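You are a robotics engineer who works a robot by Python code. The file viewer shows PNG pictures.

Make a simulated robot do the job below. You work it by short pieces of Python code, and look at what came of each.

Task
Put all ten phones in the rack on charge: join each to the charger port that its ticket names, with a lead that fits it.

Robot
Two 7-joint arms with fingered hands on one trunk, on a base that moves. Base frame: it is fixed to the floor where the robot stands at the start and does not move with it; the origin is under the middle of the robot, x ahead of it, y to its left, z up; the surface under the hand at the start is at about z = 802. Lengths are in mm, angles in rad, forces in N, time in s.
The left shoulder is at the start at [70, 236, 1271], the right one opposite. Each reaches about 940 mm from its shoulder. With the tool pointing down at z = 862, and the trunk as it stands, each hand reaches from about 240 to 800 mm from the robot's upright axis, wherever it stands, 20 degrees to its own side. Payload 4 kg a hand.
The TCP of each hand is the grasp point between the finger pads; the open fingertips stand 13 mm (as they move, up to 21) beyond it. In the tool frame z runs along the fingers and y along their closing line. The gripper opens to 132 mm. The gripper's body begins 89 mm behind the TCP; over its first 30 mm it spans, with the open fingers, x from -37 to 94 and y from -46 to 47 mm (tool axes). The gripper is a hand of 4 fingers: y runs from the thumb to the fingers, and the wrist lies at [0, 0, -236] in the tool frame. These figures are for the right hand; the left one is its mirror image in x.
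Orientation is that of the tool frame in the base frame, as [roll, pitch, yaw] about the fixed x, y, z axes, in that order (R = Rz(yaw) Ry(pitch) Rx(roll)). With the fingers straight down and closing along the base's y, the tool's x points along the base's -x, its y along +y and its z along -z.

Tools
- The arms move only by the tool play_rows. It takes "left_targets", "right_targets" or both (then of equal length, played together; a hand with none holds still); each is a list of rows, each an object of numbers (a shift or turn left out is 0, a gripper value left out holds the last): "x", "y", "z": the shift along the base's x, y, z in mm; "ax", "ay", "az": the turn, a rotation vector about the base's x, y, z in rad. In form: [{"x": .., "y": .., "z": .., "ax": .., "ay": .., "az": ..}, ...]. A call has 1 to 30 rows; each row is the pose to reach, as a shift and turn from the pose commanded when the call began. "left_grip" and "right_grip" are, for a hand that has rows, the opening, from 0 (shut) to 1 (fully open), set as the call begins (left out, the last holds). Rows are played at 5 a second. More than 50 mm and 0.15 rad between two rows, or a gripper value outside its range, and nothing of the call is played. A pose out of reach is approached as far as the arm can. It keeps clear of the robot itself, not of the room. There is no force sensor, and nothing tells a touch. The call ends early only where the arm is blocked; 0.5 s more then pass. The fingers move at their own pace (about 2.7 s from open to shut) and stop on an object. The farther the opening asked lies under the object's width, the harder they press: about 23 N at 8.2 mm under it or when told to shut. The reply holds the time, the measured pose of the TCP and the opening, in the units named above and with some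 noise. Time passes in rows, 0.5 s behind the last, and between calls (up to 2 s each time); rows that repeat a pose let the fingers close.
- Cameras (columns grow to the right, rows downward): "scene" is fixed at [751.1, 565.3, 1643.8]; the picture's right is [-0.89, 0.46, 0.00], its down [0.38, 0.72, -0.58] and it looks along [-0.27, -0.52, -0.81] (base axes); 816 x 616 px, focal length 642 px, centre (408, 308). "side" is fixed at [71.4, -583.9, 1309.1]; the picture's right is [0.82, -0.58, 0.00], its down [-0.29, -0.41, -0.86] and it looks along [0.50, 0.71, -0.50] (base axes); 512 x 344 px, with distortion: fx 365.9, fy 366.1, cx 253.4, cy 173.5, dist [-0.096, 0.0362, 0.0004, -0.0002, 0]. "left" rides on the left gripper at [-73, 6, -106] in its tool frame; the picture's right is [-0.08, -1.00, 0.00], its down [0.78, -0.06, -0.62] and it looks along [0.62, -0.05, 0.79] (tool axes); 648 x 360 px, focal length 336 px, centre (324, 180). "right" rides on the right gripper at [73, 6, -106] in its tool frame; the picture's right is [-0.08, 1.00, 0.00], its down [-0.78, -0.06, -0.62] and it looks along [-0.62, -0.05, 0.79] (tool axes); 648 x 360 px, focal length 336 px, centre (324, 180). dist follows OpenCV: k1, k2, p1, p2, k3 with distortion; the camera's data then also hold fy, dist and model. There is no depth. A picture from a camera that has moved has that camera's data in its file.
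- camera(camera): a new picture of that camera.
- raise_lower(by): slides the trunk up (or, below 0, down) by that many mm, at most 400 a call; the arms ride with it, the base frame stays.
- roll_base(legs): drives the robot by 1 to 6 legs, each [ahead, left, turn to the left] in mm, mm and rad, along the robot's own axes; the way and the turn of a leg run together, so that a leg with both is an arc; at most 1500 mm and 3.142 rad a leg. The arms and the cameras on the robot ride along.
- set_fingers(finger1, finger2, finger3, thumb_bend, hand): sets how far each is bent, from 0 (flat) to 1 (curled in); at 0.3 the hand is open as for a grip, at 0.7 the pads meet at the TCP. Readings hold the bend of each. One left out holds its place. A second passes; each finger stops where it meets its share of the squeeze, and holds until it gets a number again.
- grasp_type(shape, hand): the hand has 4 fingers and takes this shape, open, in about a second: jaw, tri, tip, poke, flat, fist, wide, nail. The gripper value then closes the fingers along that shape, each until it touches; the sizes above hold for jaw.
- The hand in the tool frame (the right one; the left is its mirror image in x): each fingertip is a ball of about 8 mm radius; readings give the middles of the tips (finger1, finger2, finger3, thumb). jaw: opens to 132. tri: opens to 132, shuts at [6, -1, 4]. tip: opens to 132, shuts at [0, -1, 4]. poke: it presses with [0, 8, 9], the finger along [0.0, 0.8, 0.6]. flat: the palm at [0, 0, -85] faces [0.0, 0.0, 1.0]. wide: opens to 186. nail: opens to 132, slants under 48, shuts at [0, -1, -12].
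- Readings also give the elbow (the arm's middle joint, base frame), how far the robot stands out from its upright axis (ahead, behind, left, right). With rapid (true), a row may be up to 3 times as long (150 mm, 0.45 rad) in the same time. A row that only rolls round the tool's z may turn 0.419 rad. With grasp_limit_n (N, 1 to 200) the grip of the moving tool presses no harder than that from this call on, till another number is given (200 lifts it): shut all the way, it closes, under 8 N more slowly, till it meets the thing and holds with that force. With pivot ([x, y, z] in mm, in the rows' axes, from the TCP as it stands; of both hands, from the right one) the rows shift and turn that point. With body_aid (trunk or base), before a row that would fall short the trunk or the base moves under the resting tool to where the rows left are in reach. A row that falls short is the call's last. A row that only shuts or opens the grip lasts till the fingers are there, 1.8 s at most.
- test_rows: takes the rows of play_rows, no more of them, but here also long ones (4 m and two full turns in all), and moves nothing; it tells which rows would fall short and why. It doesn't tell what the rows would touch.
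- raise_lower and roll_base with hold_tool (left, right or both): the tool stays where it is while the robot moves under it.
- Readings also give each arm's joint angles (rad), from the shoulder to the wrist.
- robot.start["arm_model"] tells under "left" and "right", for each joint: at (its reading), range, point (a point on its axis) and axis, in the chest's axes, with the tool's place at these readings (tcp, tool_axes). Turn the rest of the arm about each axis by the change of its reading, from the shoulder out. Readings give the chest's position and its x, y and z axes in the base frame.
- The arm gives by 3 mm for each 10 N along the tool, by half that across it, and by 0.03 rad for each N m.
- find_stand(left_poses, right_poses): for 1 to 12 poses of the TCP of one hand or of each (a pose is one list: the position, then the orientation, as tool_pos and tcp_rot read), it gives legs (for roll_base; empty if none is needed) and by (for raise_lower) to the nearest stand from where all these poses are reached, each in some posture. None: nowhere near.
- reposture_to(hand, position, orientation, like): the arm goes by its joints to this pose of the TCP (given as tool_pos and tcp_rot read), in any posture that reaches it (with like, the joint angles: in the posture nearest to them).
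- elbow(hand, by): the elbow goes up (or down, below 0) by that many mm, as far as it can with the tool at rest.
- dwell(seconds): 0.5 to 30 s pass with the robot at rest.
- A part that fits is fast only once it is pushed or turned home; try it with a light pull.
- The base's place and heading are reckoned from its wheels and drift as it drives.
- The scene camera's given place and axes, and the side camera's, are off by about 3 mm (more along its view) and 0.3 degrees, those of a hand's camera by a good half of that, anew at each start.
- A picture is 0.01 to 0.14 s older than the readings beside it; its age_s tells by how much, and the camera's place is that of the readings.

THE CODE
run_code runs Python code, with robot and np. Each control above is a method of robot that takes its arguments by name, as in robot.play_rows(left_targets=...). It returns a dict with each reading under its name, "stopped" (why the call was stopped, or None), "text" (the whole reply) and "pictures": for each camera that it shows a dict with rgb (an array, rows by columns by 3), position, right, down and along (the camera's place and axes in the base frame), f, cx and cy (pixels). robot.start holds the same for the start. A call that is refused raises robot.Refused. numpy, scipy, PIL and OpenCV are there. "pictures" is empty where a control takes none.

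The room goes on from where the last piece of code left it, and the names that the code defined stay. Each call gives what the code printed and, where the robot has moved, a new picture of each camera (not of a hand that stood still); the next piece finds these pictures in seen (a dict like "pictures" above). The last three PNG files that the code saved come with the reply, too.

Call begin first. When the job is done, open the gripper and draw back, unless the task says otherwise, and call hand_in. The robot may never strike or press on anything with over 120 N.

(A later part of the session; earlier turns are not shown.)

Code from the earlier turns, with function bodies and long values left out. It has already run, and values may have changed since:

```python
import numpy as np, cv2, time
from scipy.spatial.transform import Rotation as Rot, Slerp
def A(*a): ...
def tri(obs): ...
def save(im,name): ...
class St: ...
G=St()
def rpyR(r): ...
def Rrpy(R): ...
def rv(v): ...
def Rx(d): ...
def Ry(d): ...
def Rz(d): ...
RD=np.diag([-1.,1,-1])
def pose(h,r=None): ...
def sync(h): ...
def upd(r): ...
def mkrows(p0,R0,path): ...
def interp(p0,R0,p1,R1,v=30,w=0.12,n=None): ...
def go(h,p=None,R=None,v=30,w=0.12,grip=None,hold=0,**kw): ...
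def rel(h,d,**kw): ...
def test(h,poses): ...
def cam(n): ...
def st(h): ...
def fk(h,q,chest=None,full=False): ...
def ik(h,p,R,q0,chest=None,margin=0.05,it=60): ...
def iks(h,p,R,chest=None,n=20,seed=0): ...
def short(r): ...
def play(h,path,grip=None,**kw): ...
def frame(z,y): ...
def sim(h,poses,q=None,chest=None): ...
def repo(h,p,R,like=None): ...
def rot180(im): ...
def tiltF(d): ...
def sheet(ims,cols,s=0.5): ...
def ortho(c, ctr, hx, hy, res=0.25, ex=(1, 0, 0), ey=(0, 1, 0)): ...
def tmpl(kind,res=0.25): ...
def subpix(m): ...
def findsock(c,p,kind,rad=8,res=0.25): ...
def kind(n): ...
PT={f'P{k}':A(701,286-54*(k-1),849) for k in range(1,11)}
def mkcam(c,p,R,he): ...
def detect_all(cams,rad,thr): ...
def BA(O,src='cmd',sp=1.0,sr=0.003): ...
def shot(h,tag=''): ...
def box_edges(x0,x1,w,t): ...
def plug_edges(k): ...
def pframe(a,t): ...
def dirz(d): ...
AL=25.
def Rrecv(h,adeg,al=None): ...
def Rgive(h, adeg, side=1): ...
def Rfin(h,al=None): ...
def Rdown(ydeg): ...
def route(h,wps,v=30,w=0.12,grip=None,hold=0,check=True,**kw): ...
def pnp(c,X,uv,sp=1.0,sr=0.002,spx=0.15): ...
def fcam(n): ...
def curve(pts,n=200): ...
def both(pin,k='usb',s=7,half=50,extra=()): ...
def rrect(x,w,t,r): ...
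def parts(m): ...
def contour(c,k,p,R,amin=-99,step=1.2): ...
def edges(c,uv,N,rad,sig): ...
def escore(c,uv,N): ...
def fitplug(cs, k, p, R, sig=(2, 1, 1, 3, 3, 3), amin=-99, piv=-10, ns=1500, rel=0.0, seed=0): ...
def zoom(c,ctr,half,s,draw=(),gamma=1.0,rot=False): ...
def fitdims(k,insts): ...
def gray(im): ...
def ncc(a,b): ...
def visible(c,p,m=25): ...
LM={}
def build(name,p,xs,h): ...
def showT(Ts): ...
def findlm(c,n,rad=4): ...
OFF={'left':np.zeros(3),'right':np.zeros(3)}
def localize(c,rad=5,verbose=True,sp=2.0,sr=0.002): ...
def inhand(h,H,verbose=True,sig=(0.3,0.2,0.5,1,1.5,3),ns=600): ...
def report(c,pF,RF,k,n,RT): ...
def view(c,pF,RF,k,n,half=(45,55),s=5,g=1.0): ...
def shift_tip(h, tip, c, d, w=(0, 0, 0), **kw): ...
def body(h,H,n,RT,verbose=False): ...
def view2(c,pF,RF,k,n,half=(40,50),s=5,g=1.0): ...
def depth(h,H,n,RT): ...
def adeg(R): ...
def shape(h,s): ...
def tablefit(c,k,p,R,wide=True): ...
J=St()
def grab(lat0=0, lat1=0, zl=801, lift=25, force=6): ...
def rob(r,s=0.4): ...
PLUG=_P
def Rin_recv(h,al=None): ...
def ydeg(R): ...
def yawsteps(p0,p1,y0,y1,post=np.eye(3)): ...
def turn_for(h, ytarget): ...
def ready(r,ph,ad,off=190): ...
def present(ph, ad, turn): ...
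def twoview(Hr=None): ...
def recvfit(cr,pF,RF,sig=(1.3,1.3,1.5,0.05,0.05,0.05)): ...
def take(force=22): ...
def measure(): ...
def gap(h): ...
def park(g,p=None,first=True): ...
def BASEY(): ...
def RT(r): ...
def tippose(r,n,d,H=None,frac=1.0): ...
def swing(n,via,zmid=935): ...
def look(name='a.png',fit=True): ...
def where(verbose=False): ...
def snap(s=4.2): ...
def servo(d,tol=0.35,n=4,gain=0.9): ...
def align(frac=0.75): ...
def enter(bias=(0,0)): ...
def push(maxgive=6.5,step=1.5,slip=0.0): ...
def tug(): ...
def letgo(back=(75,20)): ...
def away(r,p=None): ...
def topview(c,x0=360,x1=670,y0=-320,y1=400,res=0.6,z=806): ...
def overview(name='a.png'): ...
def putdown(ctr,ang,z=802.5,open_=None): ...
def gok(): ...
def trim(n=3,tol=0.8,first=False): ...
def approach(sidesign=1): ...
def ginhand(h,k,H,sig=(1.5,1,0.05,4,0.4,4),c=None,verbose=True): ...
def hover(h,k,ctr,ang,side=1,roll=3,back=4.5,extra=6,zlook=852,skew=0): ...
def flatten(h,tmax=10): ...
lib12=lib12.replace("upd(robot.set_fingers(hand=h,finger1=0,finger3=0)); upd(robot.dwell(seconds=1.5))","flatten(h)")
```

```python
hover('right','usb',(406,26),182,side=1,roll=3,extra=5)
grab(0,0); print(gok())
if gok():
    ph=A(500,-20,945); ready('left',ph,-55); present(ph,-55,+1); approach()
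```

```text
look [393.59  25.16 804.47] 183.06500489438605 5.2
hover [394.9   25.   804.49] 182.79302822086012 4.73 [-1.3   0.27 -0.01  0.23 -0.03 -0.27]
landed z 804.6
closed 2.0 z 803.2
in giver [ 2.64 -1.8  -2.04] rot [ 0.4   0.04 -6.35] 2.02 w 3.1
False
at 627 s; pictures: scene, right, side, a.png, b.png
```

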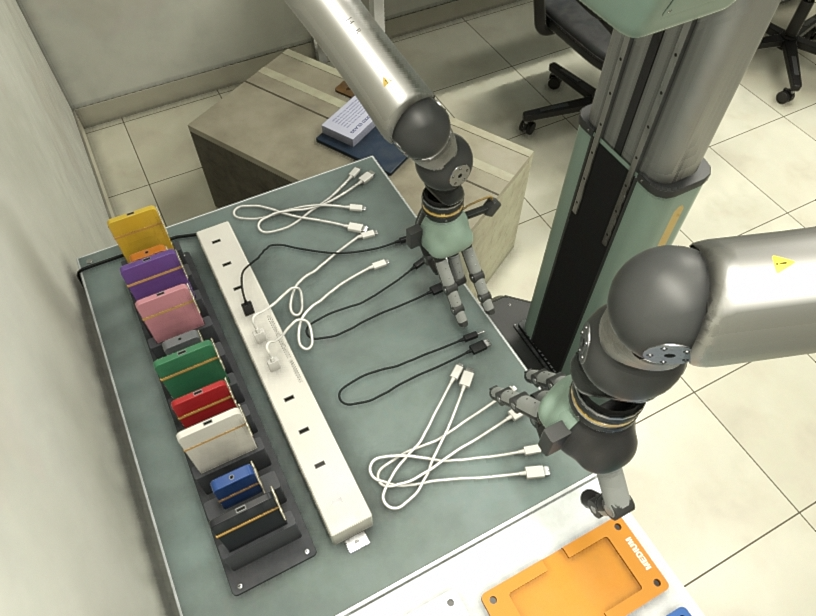

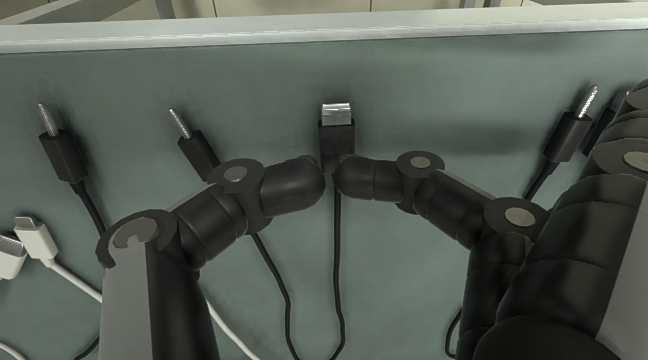

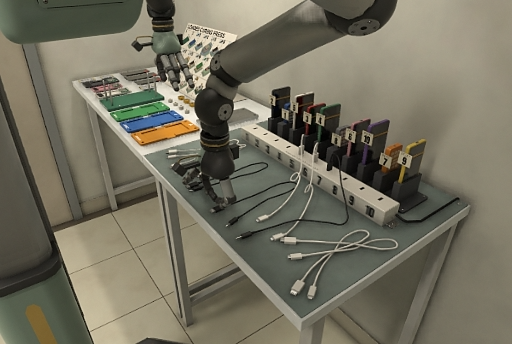

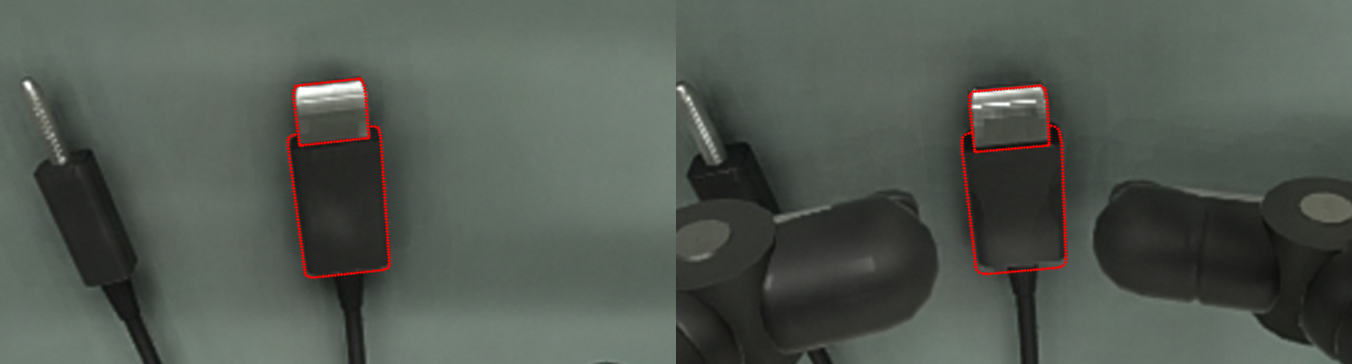

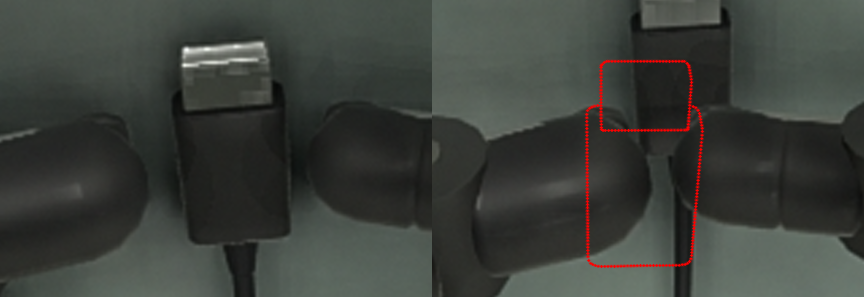

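```python
print(J.err); st('right'); p,R=pose('right'); print([ (p+R@A(f)).round(1) for f in G.last['right_fingertips']])
print(G.last['trunk travel left (down, up)'],G.last['chest position'])
```

```text
[-1.68 -0.7   0.4 ]
right p [399.7  25.  825.5] err [-0.71 -0.64 -0.5 ] rerr [-0.27 -0.13  0.28] w 3.1 q [1.171, 0.042, -2.149, 1.758, -0.995, -0.504, 1.623] elb [506.7, -220.5, 1267.3]
[array([370.8, 124. , 842.6]), array([398.8,  35. , 836.6]), array([416.9, 124.4, 839.2]), array([399.9,  13.6, 838. ])]
[-899.0, 41.0] [124.1, 2.1, 1420.5]
at 627 s; pictures: none, as the robot has not moved
```

```python
lib12=lib12.replace("print('landed z',pose(h)[0][2]); ims.append(zoom(shot(h),(324,170),(80,55),2.7))",
"""c=shot(h); ims.append(zoom(c,(324,170),(80,55),2.7)); zz=pose(h)[0][2]; print('landed z',zz)
    if zz>zmax: save(np.hstack(ims),'b.png'); rel(h,[0,0,20],v=6); raise RuntimeError('landed high')""").replace("def grab(lat0=0,lat1=0,zl=801,lift=25,force=6)","def grab(lat0=0,lat1=0,zl=800,lift=25,force=6,zmax=803.9)")
open('lib12.py','w').write(lib12); exec(lib12)
rel('right',[0,0,25],v=15,grip=0.42,hold=2,grasp_limit_n=20)
hover('right','usb',(406,28),182,side=1,roll=4.5,extra=7,skew=-5)
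grab(0,0); print(gok())
if gok():
    ph=A(500,-20,945); ready('left',ph,-55); present(ph,-55,+1); approach()
```

```text
look [394.04  30.96 804.46] 180.94728505950047 5.61
hover [394.63  30.67 804.5 ] 181.5114433085346 4.64 [-0.58  0.2  -0.01 -1.11 -0.07  0.56]
landed z 801.2
closed 12.3 z 801.0
in giver [ 3.43 -1.8  -2.07] rot [ 3.27 -0.24  0.99] 4.2 w 9.8
True
in giver [ 5.17 -2.27 -2.14] rot [-2.12  0.02 -1.7 ] 3.89 w 8.5
giver [ 5.17 -2.23 -2.15] recv offset [-1.21 -0.97 -0.91] 4.48 dp 16.5 to go [12.25 -1.41 -2.11]
giver [ 4.19 -2.25 -0.41] recv offset [-0.34 -0.24 -0.57] 4.5 dp 16.0 to go [0.26 1.01 1.01]
giver [ 4.22 -2.23 -0.42] recv offset [-0.37 -0.27  1.03] 4.62 dp 16.0 to go [ 0.17  0.22 -0.47]
at 664 s; pictures: scene, right, left, side, b.png, a.png
```

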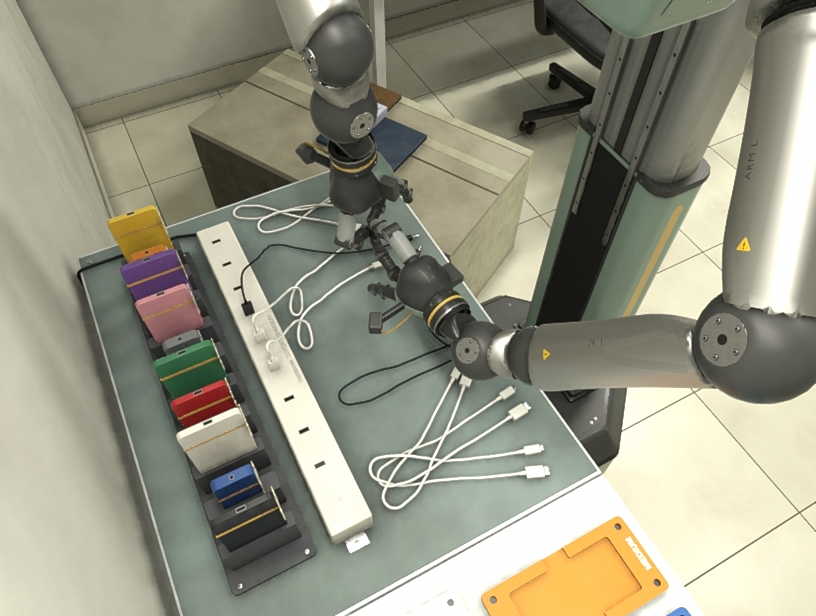

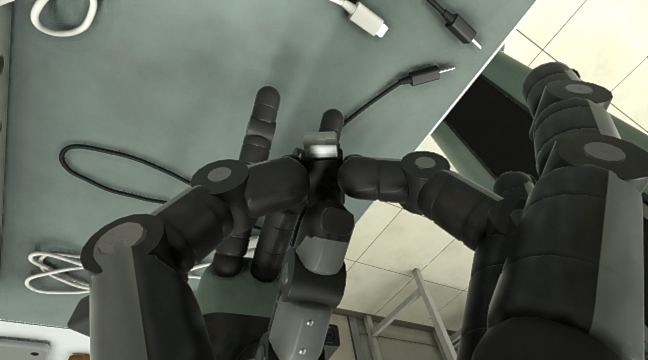

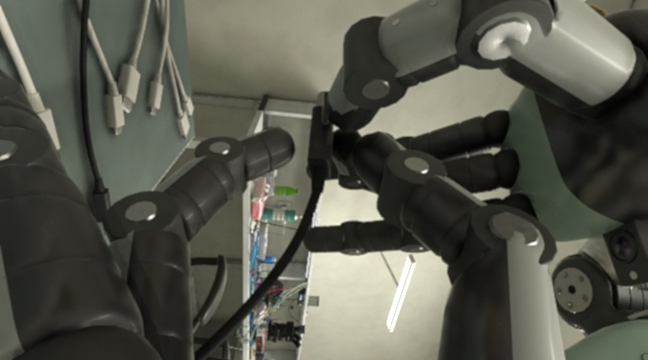

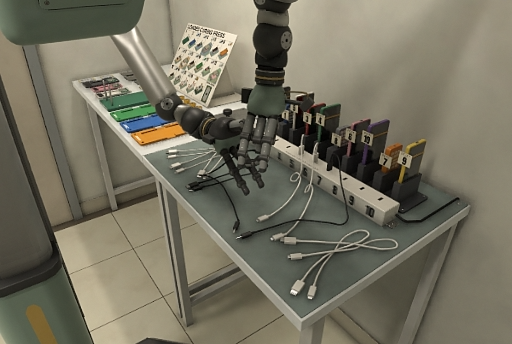

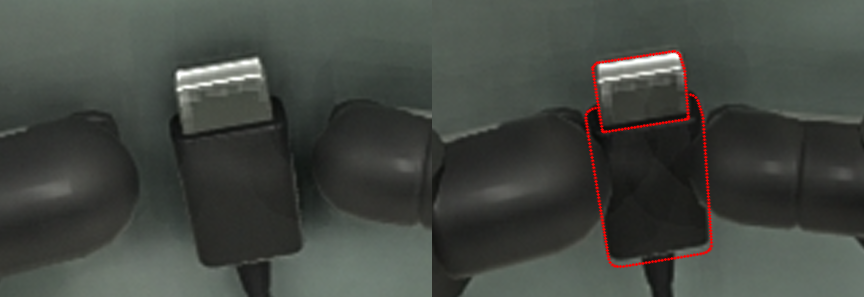

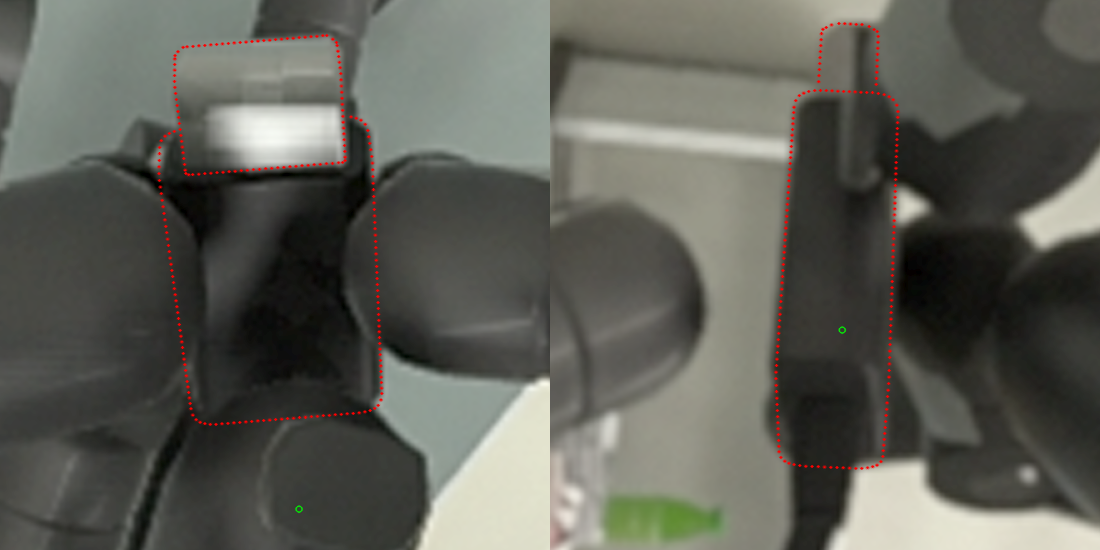

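```python
take()
park('right',[470,-400,1000])
swing('P8',[(-5,-75,40),(-2,-70,10),(-2,0,10)]); print(G.last['left_bend'])
```

```text
receiver gap 19.8 4.9
receiver gap 17.2 [[-23.7, 86.8, 0.2], [-0.6, 6.6, 5.4], [23.4, 79.3, 2.5], [-0.1, -10.6, 2.7]]
in receiver [15.97 -0.46  0.47] rot [-1.21 -1.7  -0.52] rel [ 0.75  0.58 -0.1 ] 4.24
loc P9:0.0 d [-0.07 -0.26  0.06] [-0.  0. -0.]
fit [-0.01 -0.    0.86  0.03  0.63  3.72] 3.68
tip-socket [-3.33  0.83  8.81] tilt [-0.02  3.34  0.54]
[0.07, 0.7, 0.01, 0.68]
at 695 s; pictures: scene, right, left, side, b.png, a.png
```

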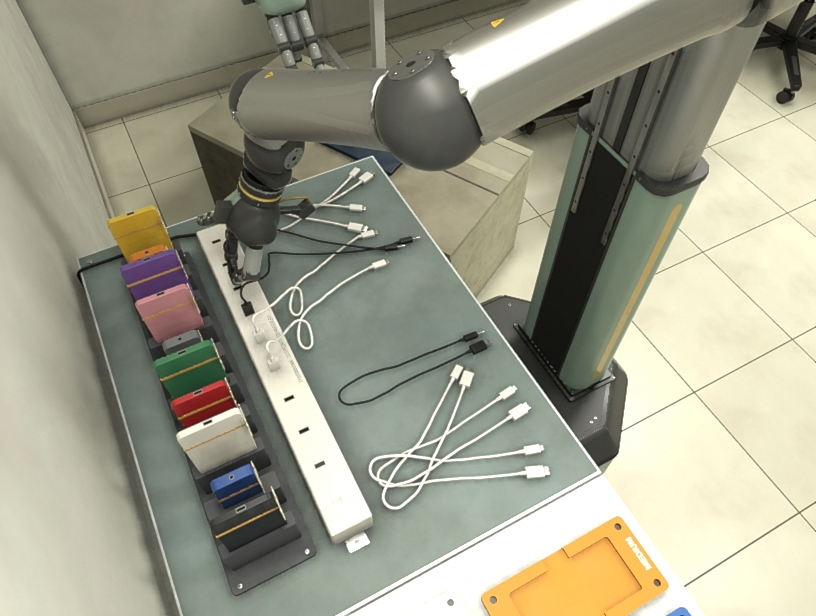

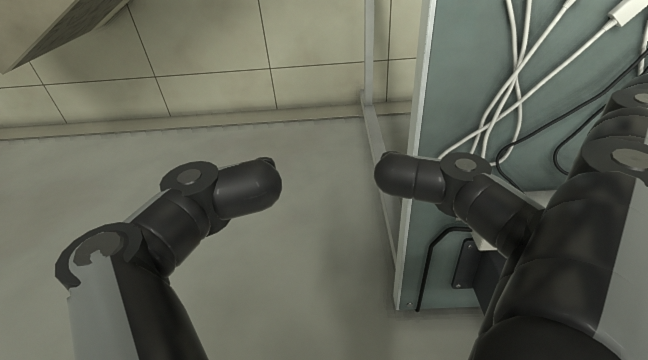

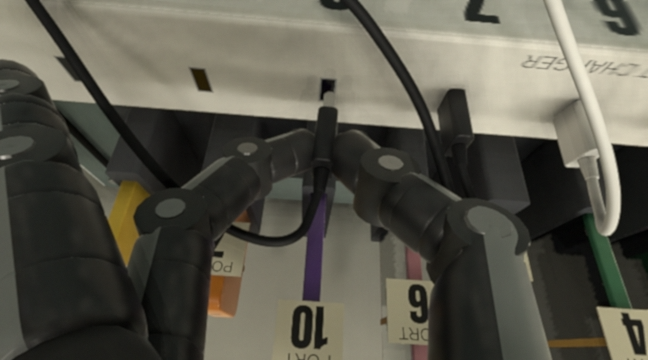

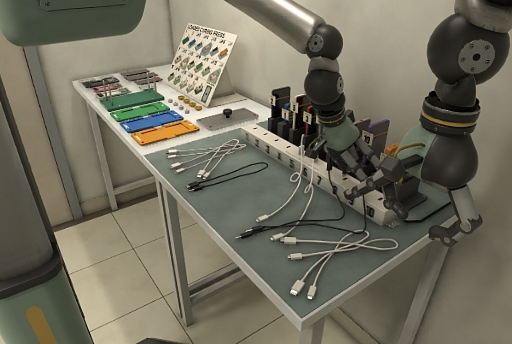

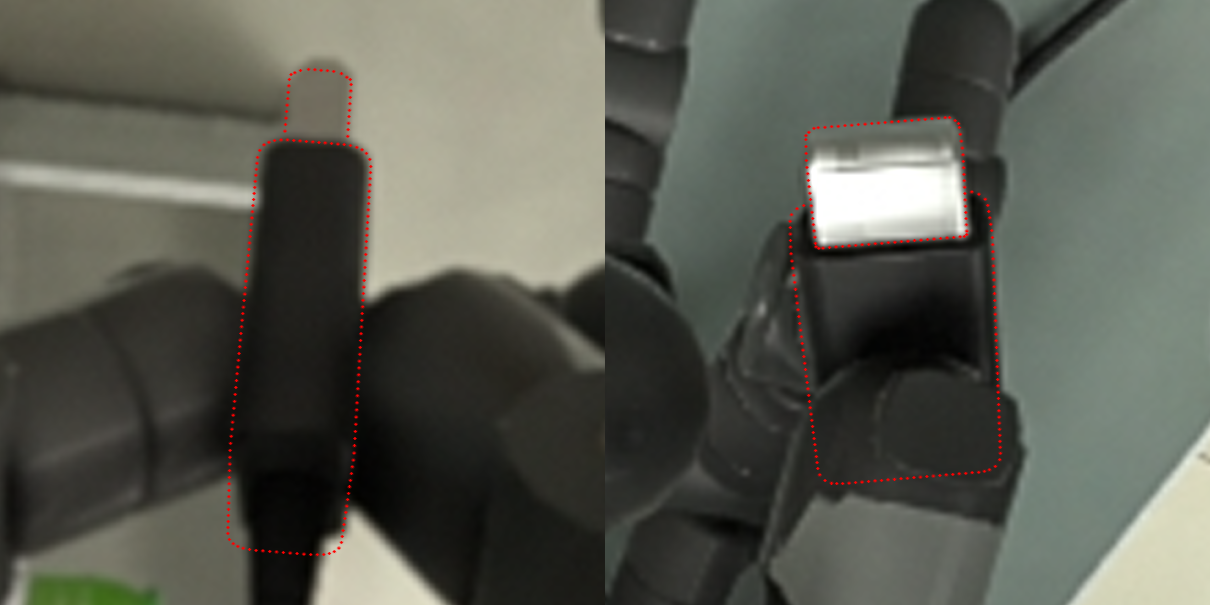

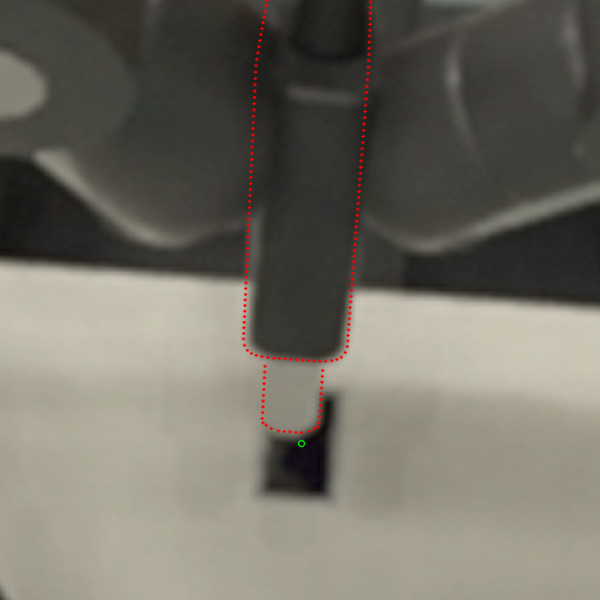

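```python
s=open('lib12.py').read(); print(s[:s.find('x(zlook+40')+20])
print(PLUG); print({k:v for k,v in PT.items()}); print(LM.keys()); print(OFF, AL)
c=localize(shot('left')); save(cv2.resize(c['rgb'][::-1,::-1],None,fx=2,fy=2,interpolation=cv2.INTER_CUBIC),'a.png')
save(fcam('scene')['rgb'],'b.png')
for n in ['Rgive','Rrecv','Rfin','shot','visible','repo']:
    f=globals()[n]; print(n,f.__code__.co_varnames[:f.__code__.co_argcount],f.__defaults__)
```

```text
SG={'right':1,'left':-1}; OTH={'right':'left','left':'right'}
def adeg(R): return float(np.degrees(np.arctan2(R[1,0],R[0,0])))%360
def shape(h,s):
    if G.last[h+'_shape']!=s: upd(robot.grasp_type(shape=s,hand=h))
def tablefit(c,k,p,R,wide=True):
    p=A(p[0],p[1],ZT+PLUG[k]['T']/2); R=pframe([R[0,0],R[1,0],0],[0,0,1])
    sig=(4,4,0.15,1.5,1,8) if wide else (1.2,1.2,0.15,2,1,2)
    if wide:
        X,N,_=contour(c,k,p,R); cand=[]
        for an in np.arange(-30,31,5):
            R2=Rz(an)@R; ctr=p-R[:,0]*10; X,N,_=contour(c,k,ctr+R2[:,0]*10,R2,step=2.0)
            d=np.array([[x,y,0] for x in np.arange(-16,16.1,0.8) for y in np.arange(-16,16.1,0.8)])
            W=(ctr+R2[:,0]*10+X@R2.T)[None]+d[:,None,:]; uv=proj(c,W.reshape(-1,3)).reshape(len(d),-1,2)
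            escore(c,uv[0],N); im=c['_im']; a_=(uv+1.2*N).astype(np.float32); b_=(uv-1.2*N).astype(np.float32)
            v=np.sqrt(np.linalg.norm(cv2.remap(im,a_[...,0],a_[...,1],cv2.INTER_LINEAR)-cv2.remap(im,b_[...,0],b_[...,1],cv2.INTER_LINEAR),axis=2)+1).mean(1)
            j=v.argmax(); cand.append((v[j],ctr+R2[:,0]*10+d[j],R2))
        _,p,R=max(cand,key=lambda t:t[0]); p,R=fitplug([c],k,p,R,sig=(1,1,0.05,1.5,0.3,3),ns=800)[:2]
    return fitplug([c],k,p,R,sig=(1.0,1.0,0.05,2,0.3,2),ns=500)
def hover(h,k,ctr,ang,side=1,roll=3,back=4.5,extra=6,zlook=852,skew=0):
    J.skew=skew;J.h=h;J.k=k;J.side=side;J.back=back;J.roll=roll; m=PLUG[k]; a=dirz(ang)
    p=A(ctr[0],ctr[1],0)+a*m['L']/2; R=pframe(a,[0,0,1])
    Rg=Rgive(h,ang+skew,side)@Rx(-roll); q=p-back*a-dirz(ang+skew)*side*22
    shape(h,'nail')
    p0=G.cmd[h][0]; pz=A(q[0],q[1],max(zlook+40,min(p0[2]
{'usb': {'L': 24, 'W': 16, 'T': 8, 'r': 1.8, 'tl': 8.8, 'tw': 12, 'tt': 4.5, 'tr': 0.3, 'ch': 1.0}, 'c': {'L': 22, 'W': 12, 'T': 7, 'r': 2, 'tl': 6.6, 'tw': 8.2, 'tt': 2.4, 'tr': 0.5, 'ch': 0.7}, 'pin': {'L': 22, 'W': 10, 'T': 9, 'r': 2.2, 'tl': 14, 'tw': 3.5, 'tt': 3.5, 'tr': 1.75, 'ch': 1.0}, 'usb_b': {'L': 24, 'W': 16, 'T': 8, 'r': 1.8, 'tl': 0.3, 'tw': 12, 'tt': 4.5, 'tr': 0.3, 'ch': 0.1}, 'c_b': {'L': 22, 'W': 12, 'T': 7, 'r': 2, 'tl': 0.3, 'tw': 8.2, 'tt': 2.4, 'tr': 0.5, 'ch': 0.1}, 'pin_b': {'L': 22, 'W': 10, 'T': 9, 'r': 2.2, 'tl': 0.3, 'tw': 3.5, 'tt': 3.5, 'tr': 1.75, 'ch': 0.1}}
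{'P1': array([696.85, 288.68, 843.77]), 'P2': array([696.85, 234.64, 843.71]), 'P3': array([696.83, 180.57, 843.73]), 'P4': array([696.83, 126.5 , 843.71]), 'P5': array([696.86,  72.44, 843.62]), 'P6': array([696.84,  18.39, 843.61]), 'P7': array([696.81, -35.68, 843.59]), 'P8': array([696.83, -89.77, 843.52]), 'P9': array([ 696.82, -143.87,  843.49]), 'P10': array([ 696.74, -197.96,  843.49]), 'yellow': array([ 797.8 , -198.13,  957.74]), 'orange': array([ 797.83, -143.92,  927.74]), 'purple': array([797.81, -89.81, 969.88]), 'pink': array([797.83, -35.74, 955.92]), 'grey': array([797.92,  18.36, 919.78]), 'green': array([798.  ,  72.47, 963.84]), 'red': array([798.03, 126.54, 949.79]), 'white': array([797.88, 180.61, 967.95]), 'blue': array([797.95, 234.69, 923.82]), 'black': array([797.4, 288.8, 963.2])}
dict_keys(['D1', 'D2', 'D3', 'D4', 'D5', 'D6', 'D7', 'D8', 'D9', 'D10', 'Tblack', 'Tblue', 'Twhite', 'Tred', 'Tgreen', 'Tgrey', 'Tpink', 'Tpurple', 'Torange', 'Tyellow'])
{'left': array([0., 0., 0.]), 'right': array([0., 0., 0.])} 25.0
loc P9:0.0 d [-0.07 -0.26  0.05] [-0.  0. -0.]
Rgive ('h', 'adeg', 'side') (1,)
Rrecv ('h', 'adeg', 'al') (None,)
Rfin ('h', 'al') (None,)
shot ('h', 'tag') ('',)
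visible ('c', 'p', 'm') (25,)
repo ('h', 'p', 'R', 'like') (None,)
at 695 s; pictures: a.png, b.png
```

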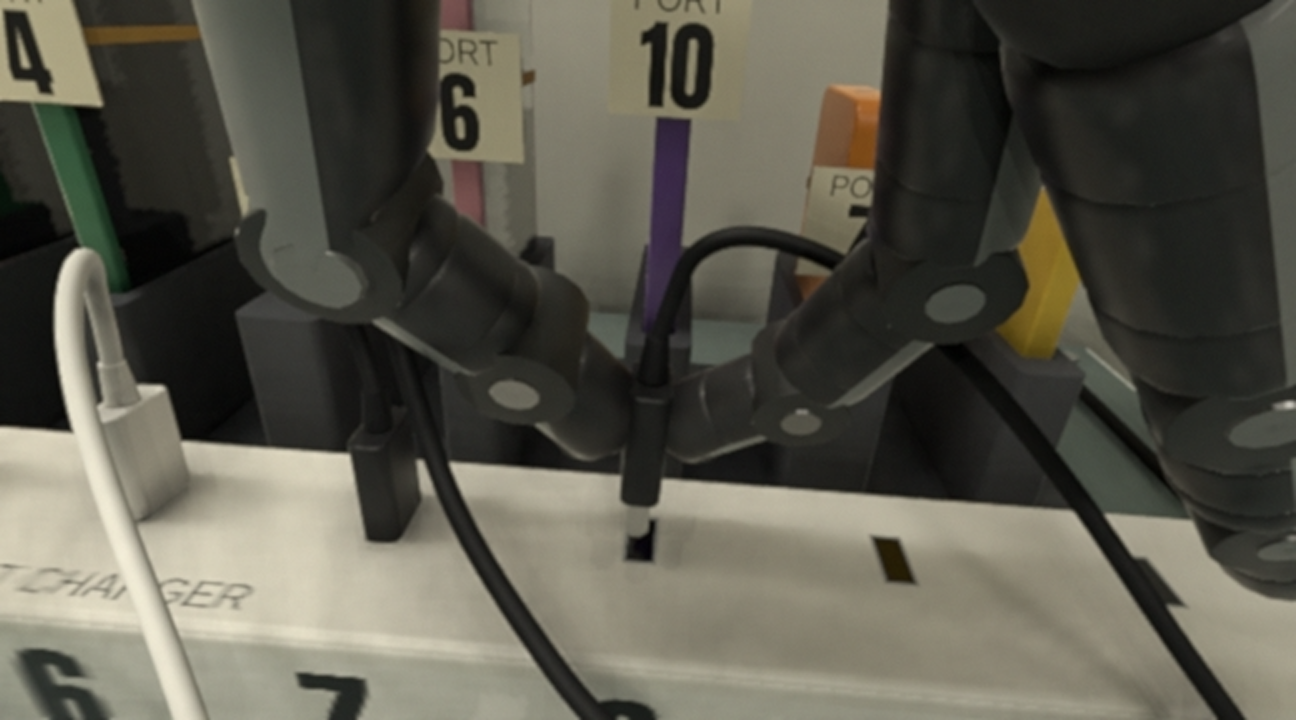

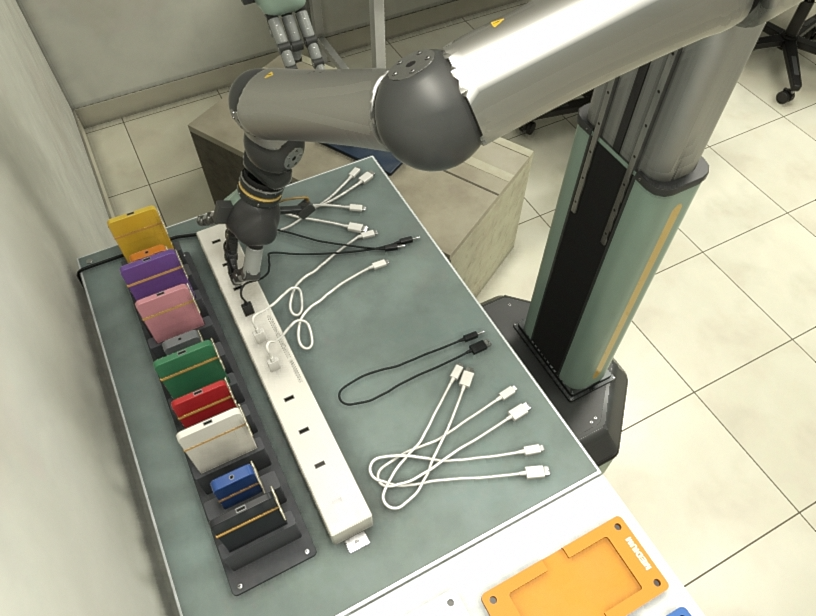

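```python
look(None); align(); enter()
```

```text
loc P9:0.0 d [-0.07 -0.26  0.05] [-0.  0. -0.]
fit [-0.01 -0.01  0.88  0.03  0.71  3.83] 3.63
tip-socket [-3.38  0.82  8.81] tilt [-0.1   3.45  0.53]
few landmarks 1
loc P9:0.0 d [-0.5  -0.45 -0.39] [-0.    0.01 -0.  ]
fit [-0.01 -0.01  0.05 -0.82 -0.52  0.22] 3.78
tip-socket [-3.92  0.48  5.47] tilt [0.8  0.52 0.71]
few landmarks 1
few landmarks 1
few landmarks 1
few landmarks 1
at [-2.05 -0.02  1.63] lag [ 0.71 -0.41 -1.4 ] n 1
few landmarks 1
few landmarks 1
at [-0.46  0.46  0.6 ] lag [-1.05  0.39  0.47] n 1
few landmarks 1
in  [ 0.36 -0.33 -1.29] give [-1.37  0.25  1.98]
at 702 s; pictures: scene, left, side, a.png
```

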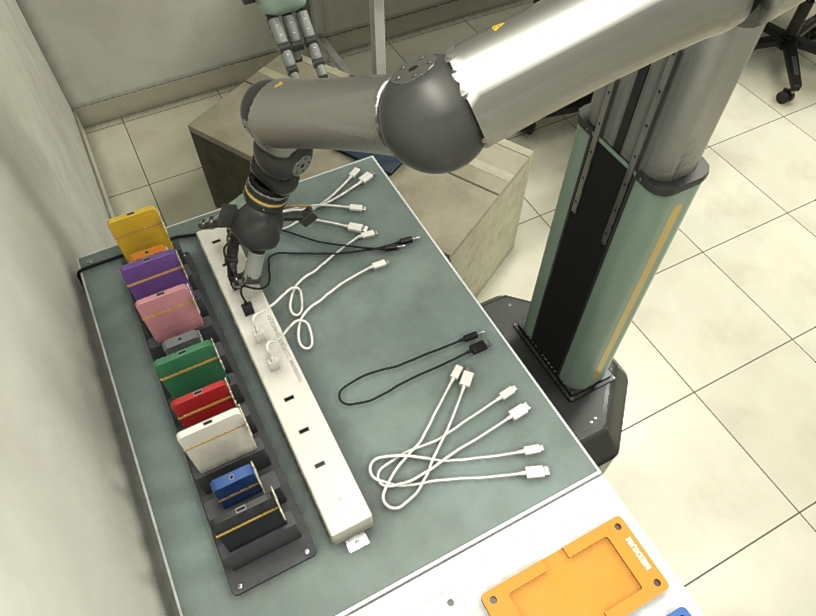

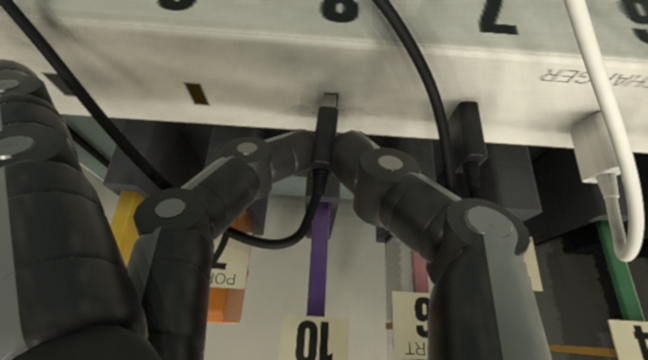

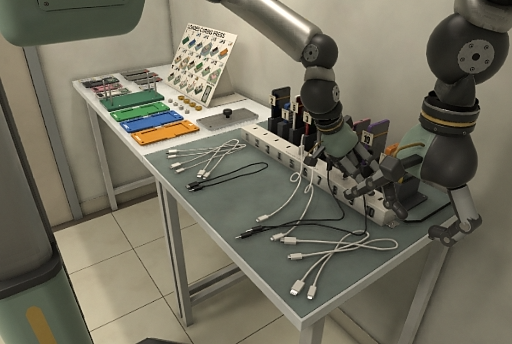

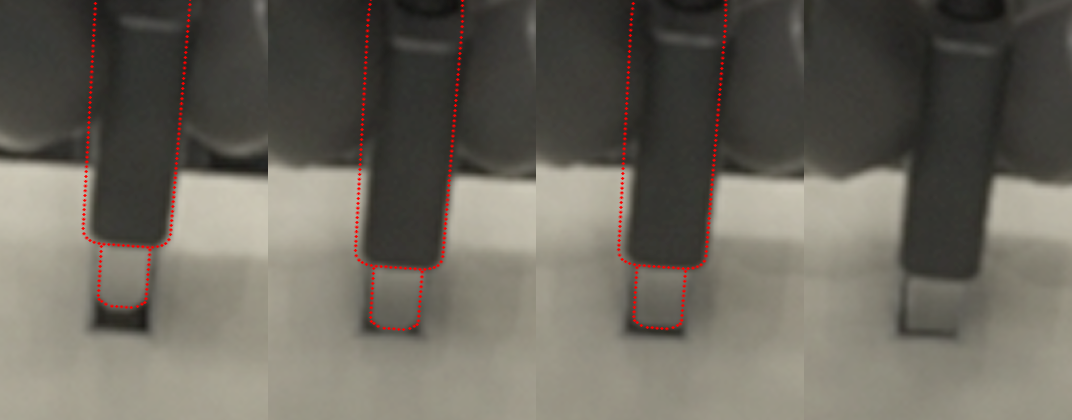

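```python
lib15=r'''
def where(verbose=False,nmax=4):
    r=J.r; H=J.H; ps=[];Rs=[]
    for i in range(nmax):
        c=localize(shot(r),verbose=verbose); ps.append(c['loc'][0]); Rs.append(c['loc'][1])
        if c['n']>=3: break
    p=np.mean(ps,0); R=Rot.from_matrix(np.array(Rs)).mean().as_matrix(); J.sd=np.std(ps,0)
    pF=p+R@H['p']; RF=R@H['R']; tip=pF+PLUG[J.k]['tl']*RF[:,0]; J.c=c; J.tip=tip; J.e=tip-PT[J.n]; J.lag=p-G.cmd[r][0]
    J.rr=np.degrees(Rot.from_matrix(RF@RT(r).T).as_rotvec()); J.pF,J.RF=c['loc'][0]+c['loc'][1]@H['p'],c['loc'][1]@H['R']
    return J.e
'''
exec(lib15); open('lib15.py','w').write(lib15)
where(); print(J.e,J.lag,J.sd,J.c['n']); ims=[snap()]
rel('left',(0,0.4,-1),v=1,hold=2); where(); print(J.e,J.lag,J.sd,J.c['n']); ims.append(snap())
rel('left',(0,0,-1),v=1,hold=2); where(); print(J.e,J.lag,J.sd,J.c['n']); ims.append(snap())
save(np.hstack(ims),'a.png')
```

```text
[ 0.36 -0.33 -1.29] [-0.66 -0.16  0.57] [0. 0. 0.] 1
[ 0.43 -0.39 -1.34] [-0.58 -0.62  1.52] [0. 0. 0.] 1
[ 0.24 -0.52 -1.61] [-0.77 -0.75  2.25] [0. 0. 0.] 1
at 704 s; pictures: scene, side, a.png
```

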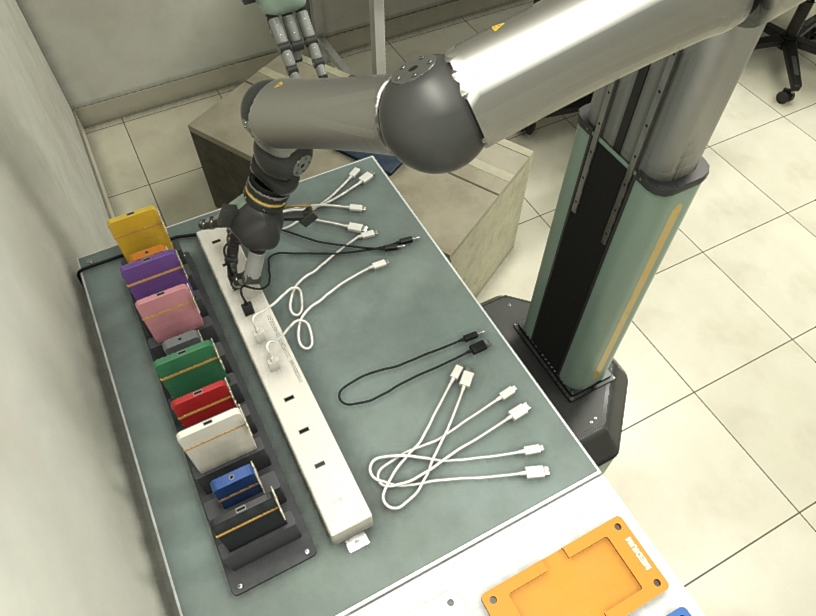

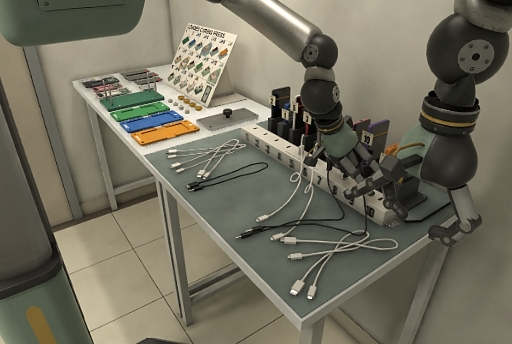

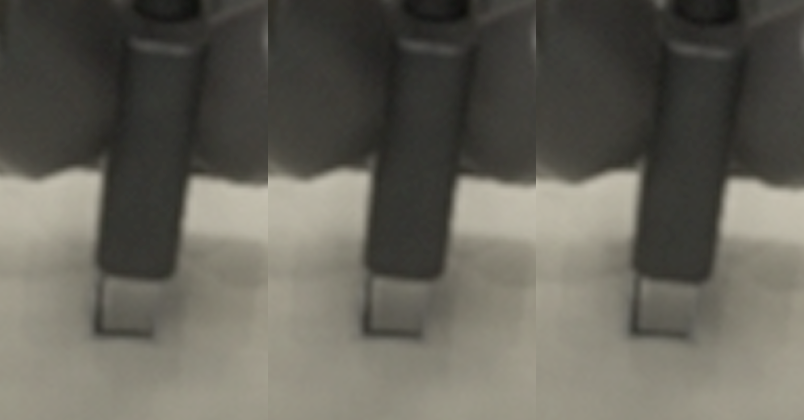

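```python
exec(open('lib14.py').read().split('def where')[1].join(['def where','']).split('def snap')[0])
J.b0=A(-0.5,0,-0.5); where(); ok=push(); print(ok)
if ok: print(tug())
```

```text
few landmarks 1
few landmarks 1
push [ 0.94 -0.46 -2.9 ] give 3.0
few landmarks 1
push [ 0.75 -0.46 -3.85] give 3.5
few landmarks 1
push [ 0.69 -0.45 -4.28] give 4.6
few landmarks 1
push [ 0.21 -0.38 -4.89] give 5.5
few landmarks 1
push [-0.31  0.25 -8.48] give 3.4
few landmarks 1
push [-0.08  0.16 -8.68] give 4.7
few landmarks 1
push [-0.02  0.01 -8.8 ] give 6.1
few landmarks 1
push [ 0.08 -0.03 -9.19] give 7.2
few landmarks 1
relaxed [-0.62  0.32 -8.1 ] give [-0.43 -0.44  1.1 ]
True
few landmarks 1
tug: rose 0.34 give [-0.42 -0.3  -0.55]
0.33883504411642207
at 715 s; pictures: scene, left, side, b.png
```

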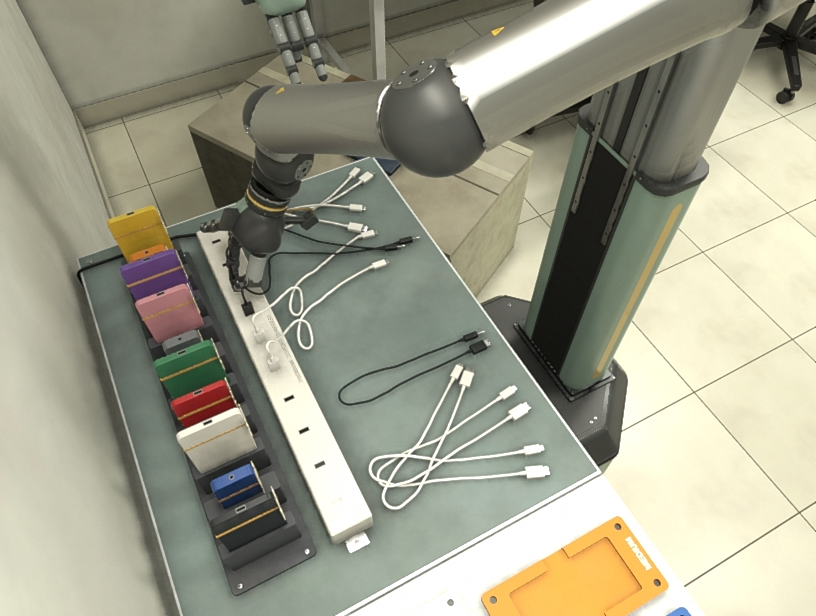

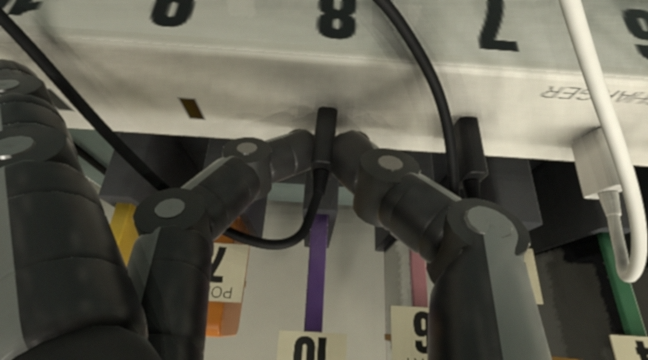

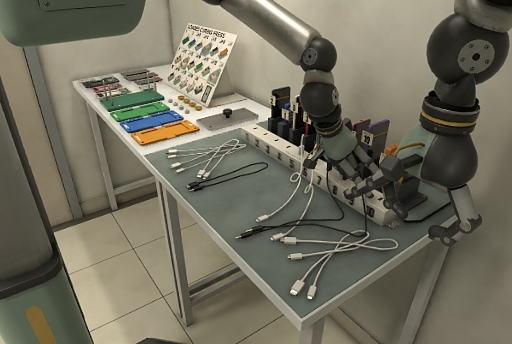

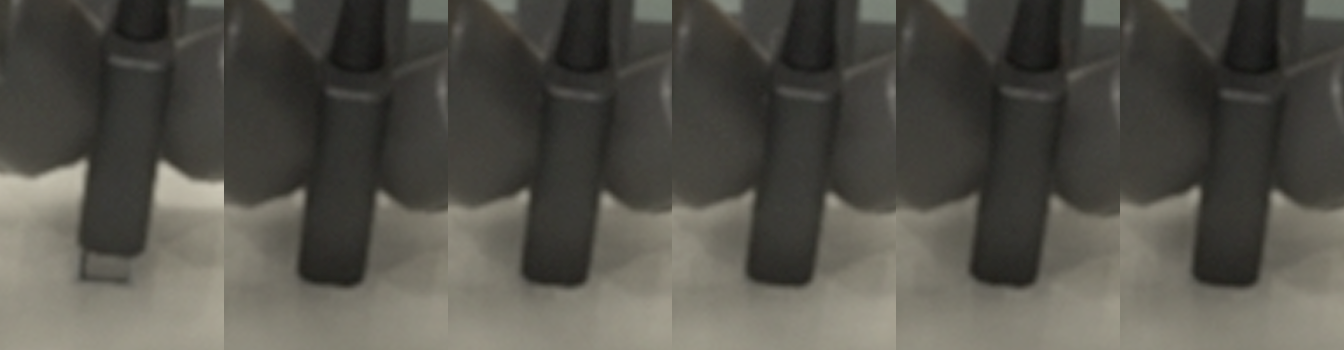

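```python
letgo(); away('left',(480,250,1020)); overview()
```

```text
at 723 s; pictures: scene, left, side, c.png, a.png
```

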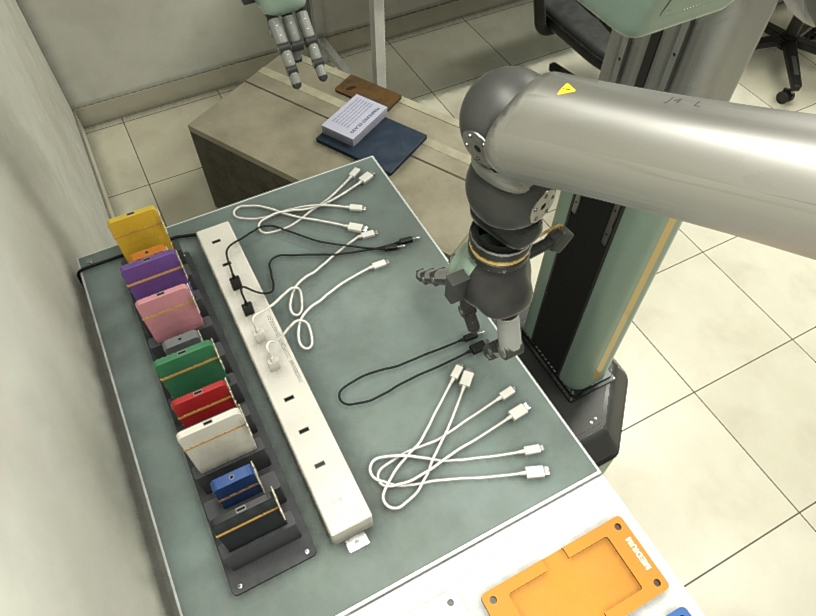

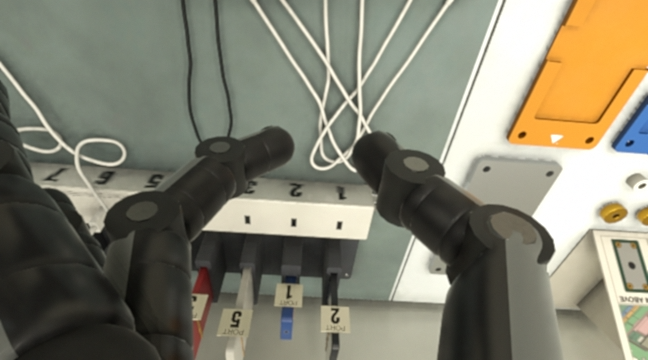

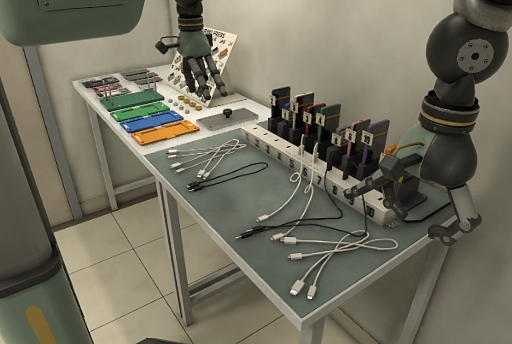

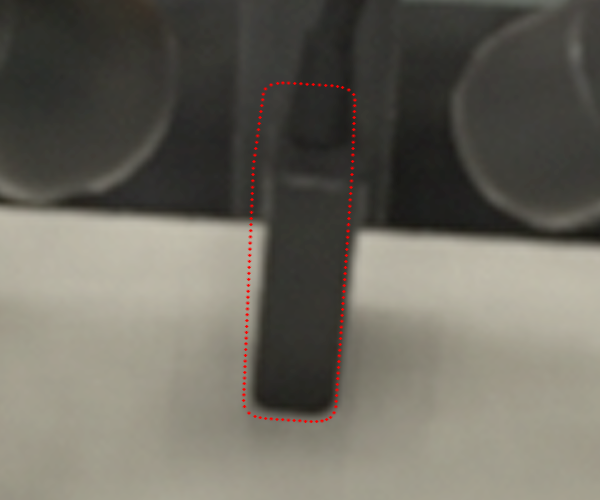

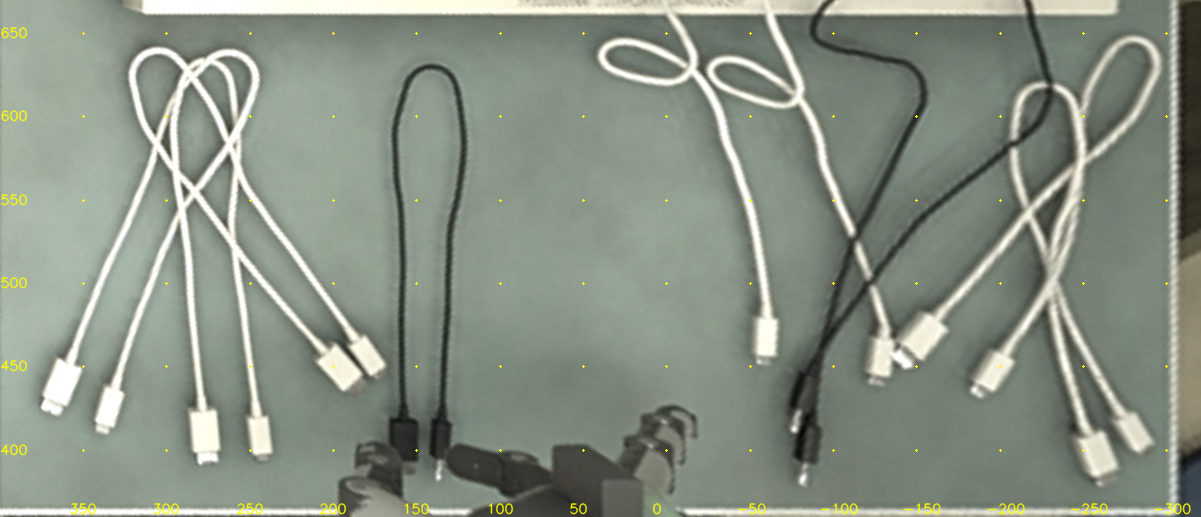

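```python
st('right')
route('right',[((500,-250,960),RD)],v=30); c=shot('right'); save(cv2.resize(c['rgb'][::-1,::-1],None,fx=2,fy=2,interpolation=cv2.INTER_CUBIC),'a.png')
save(topview(c,380,670,-320,-30,0.3),'b.png')
```

```text
right p [ 468.5 -399.3 1000.2] err [-1.5  0.7  0.2] rerr [ 0.21 -0.11  0.21] w 32.8 q [1.777, 1.426, -2.182, 2.182, -1.211, -0.202, 0.709] elb [271.2, -575.3, 1417.1]
at 725 s; pictures: scene, right, side, a.png, b.png
```

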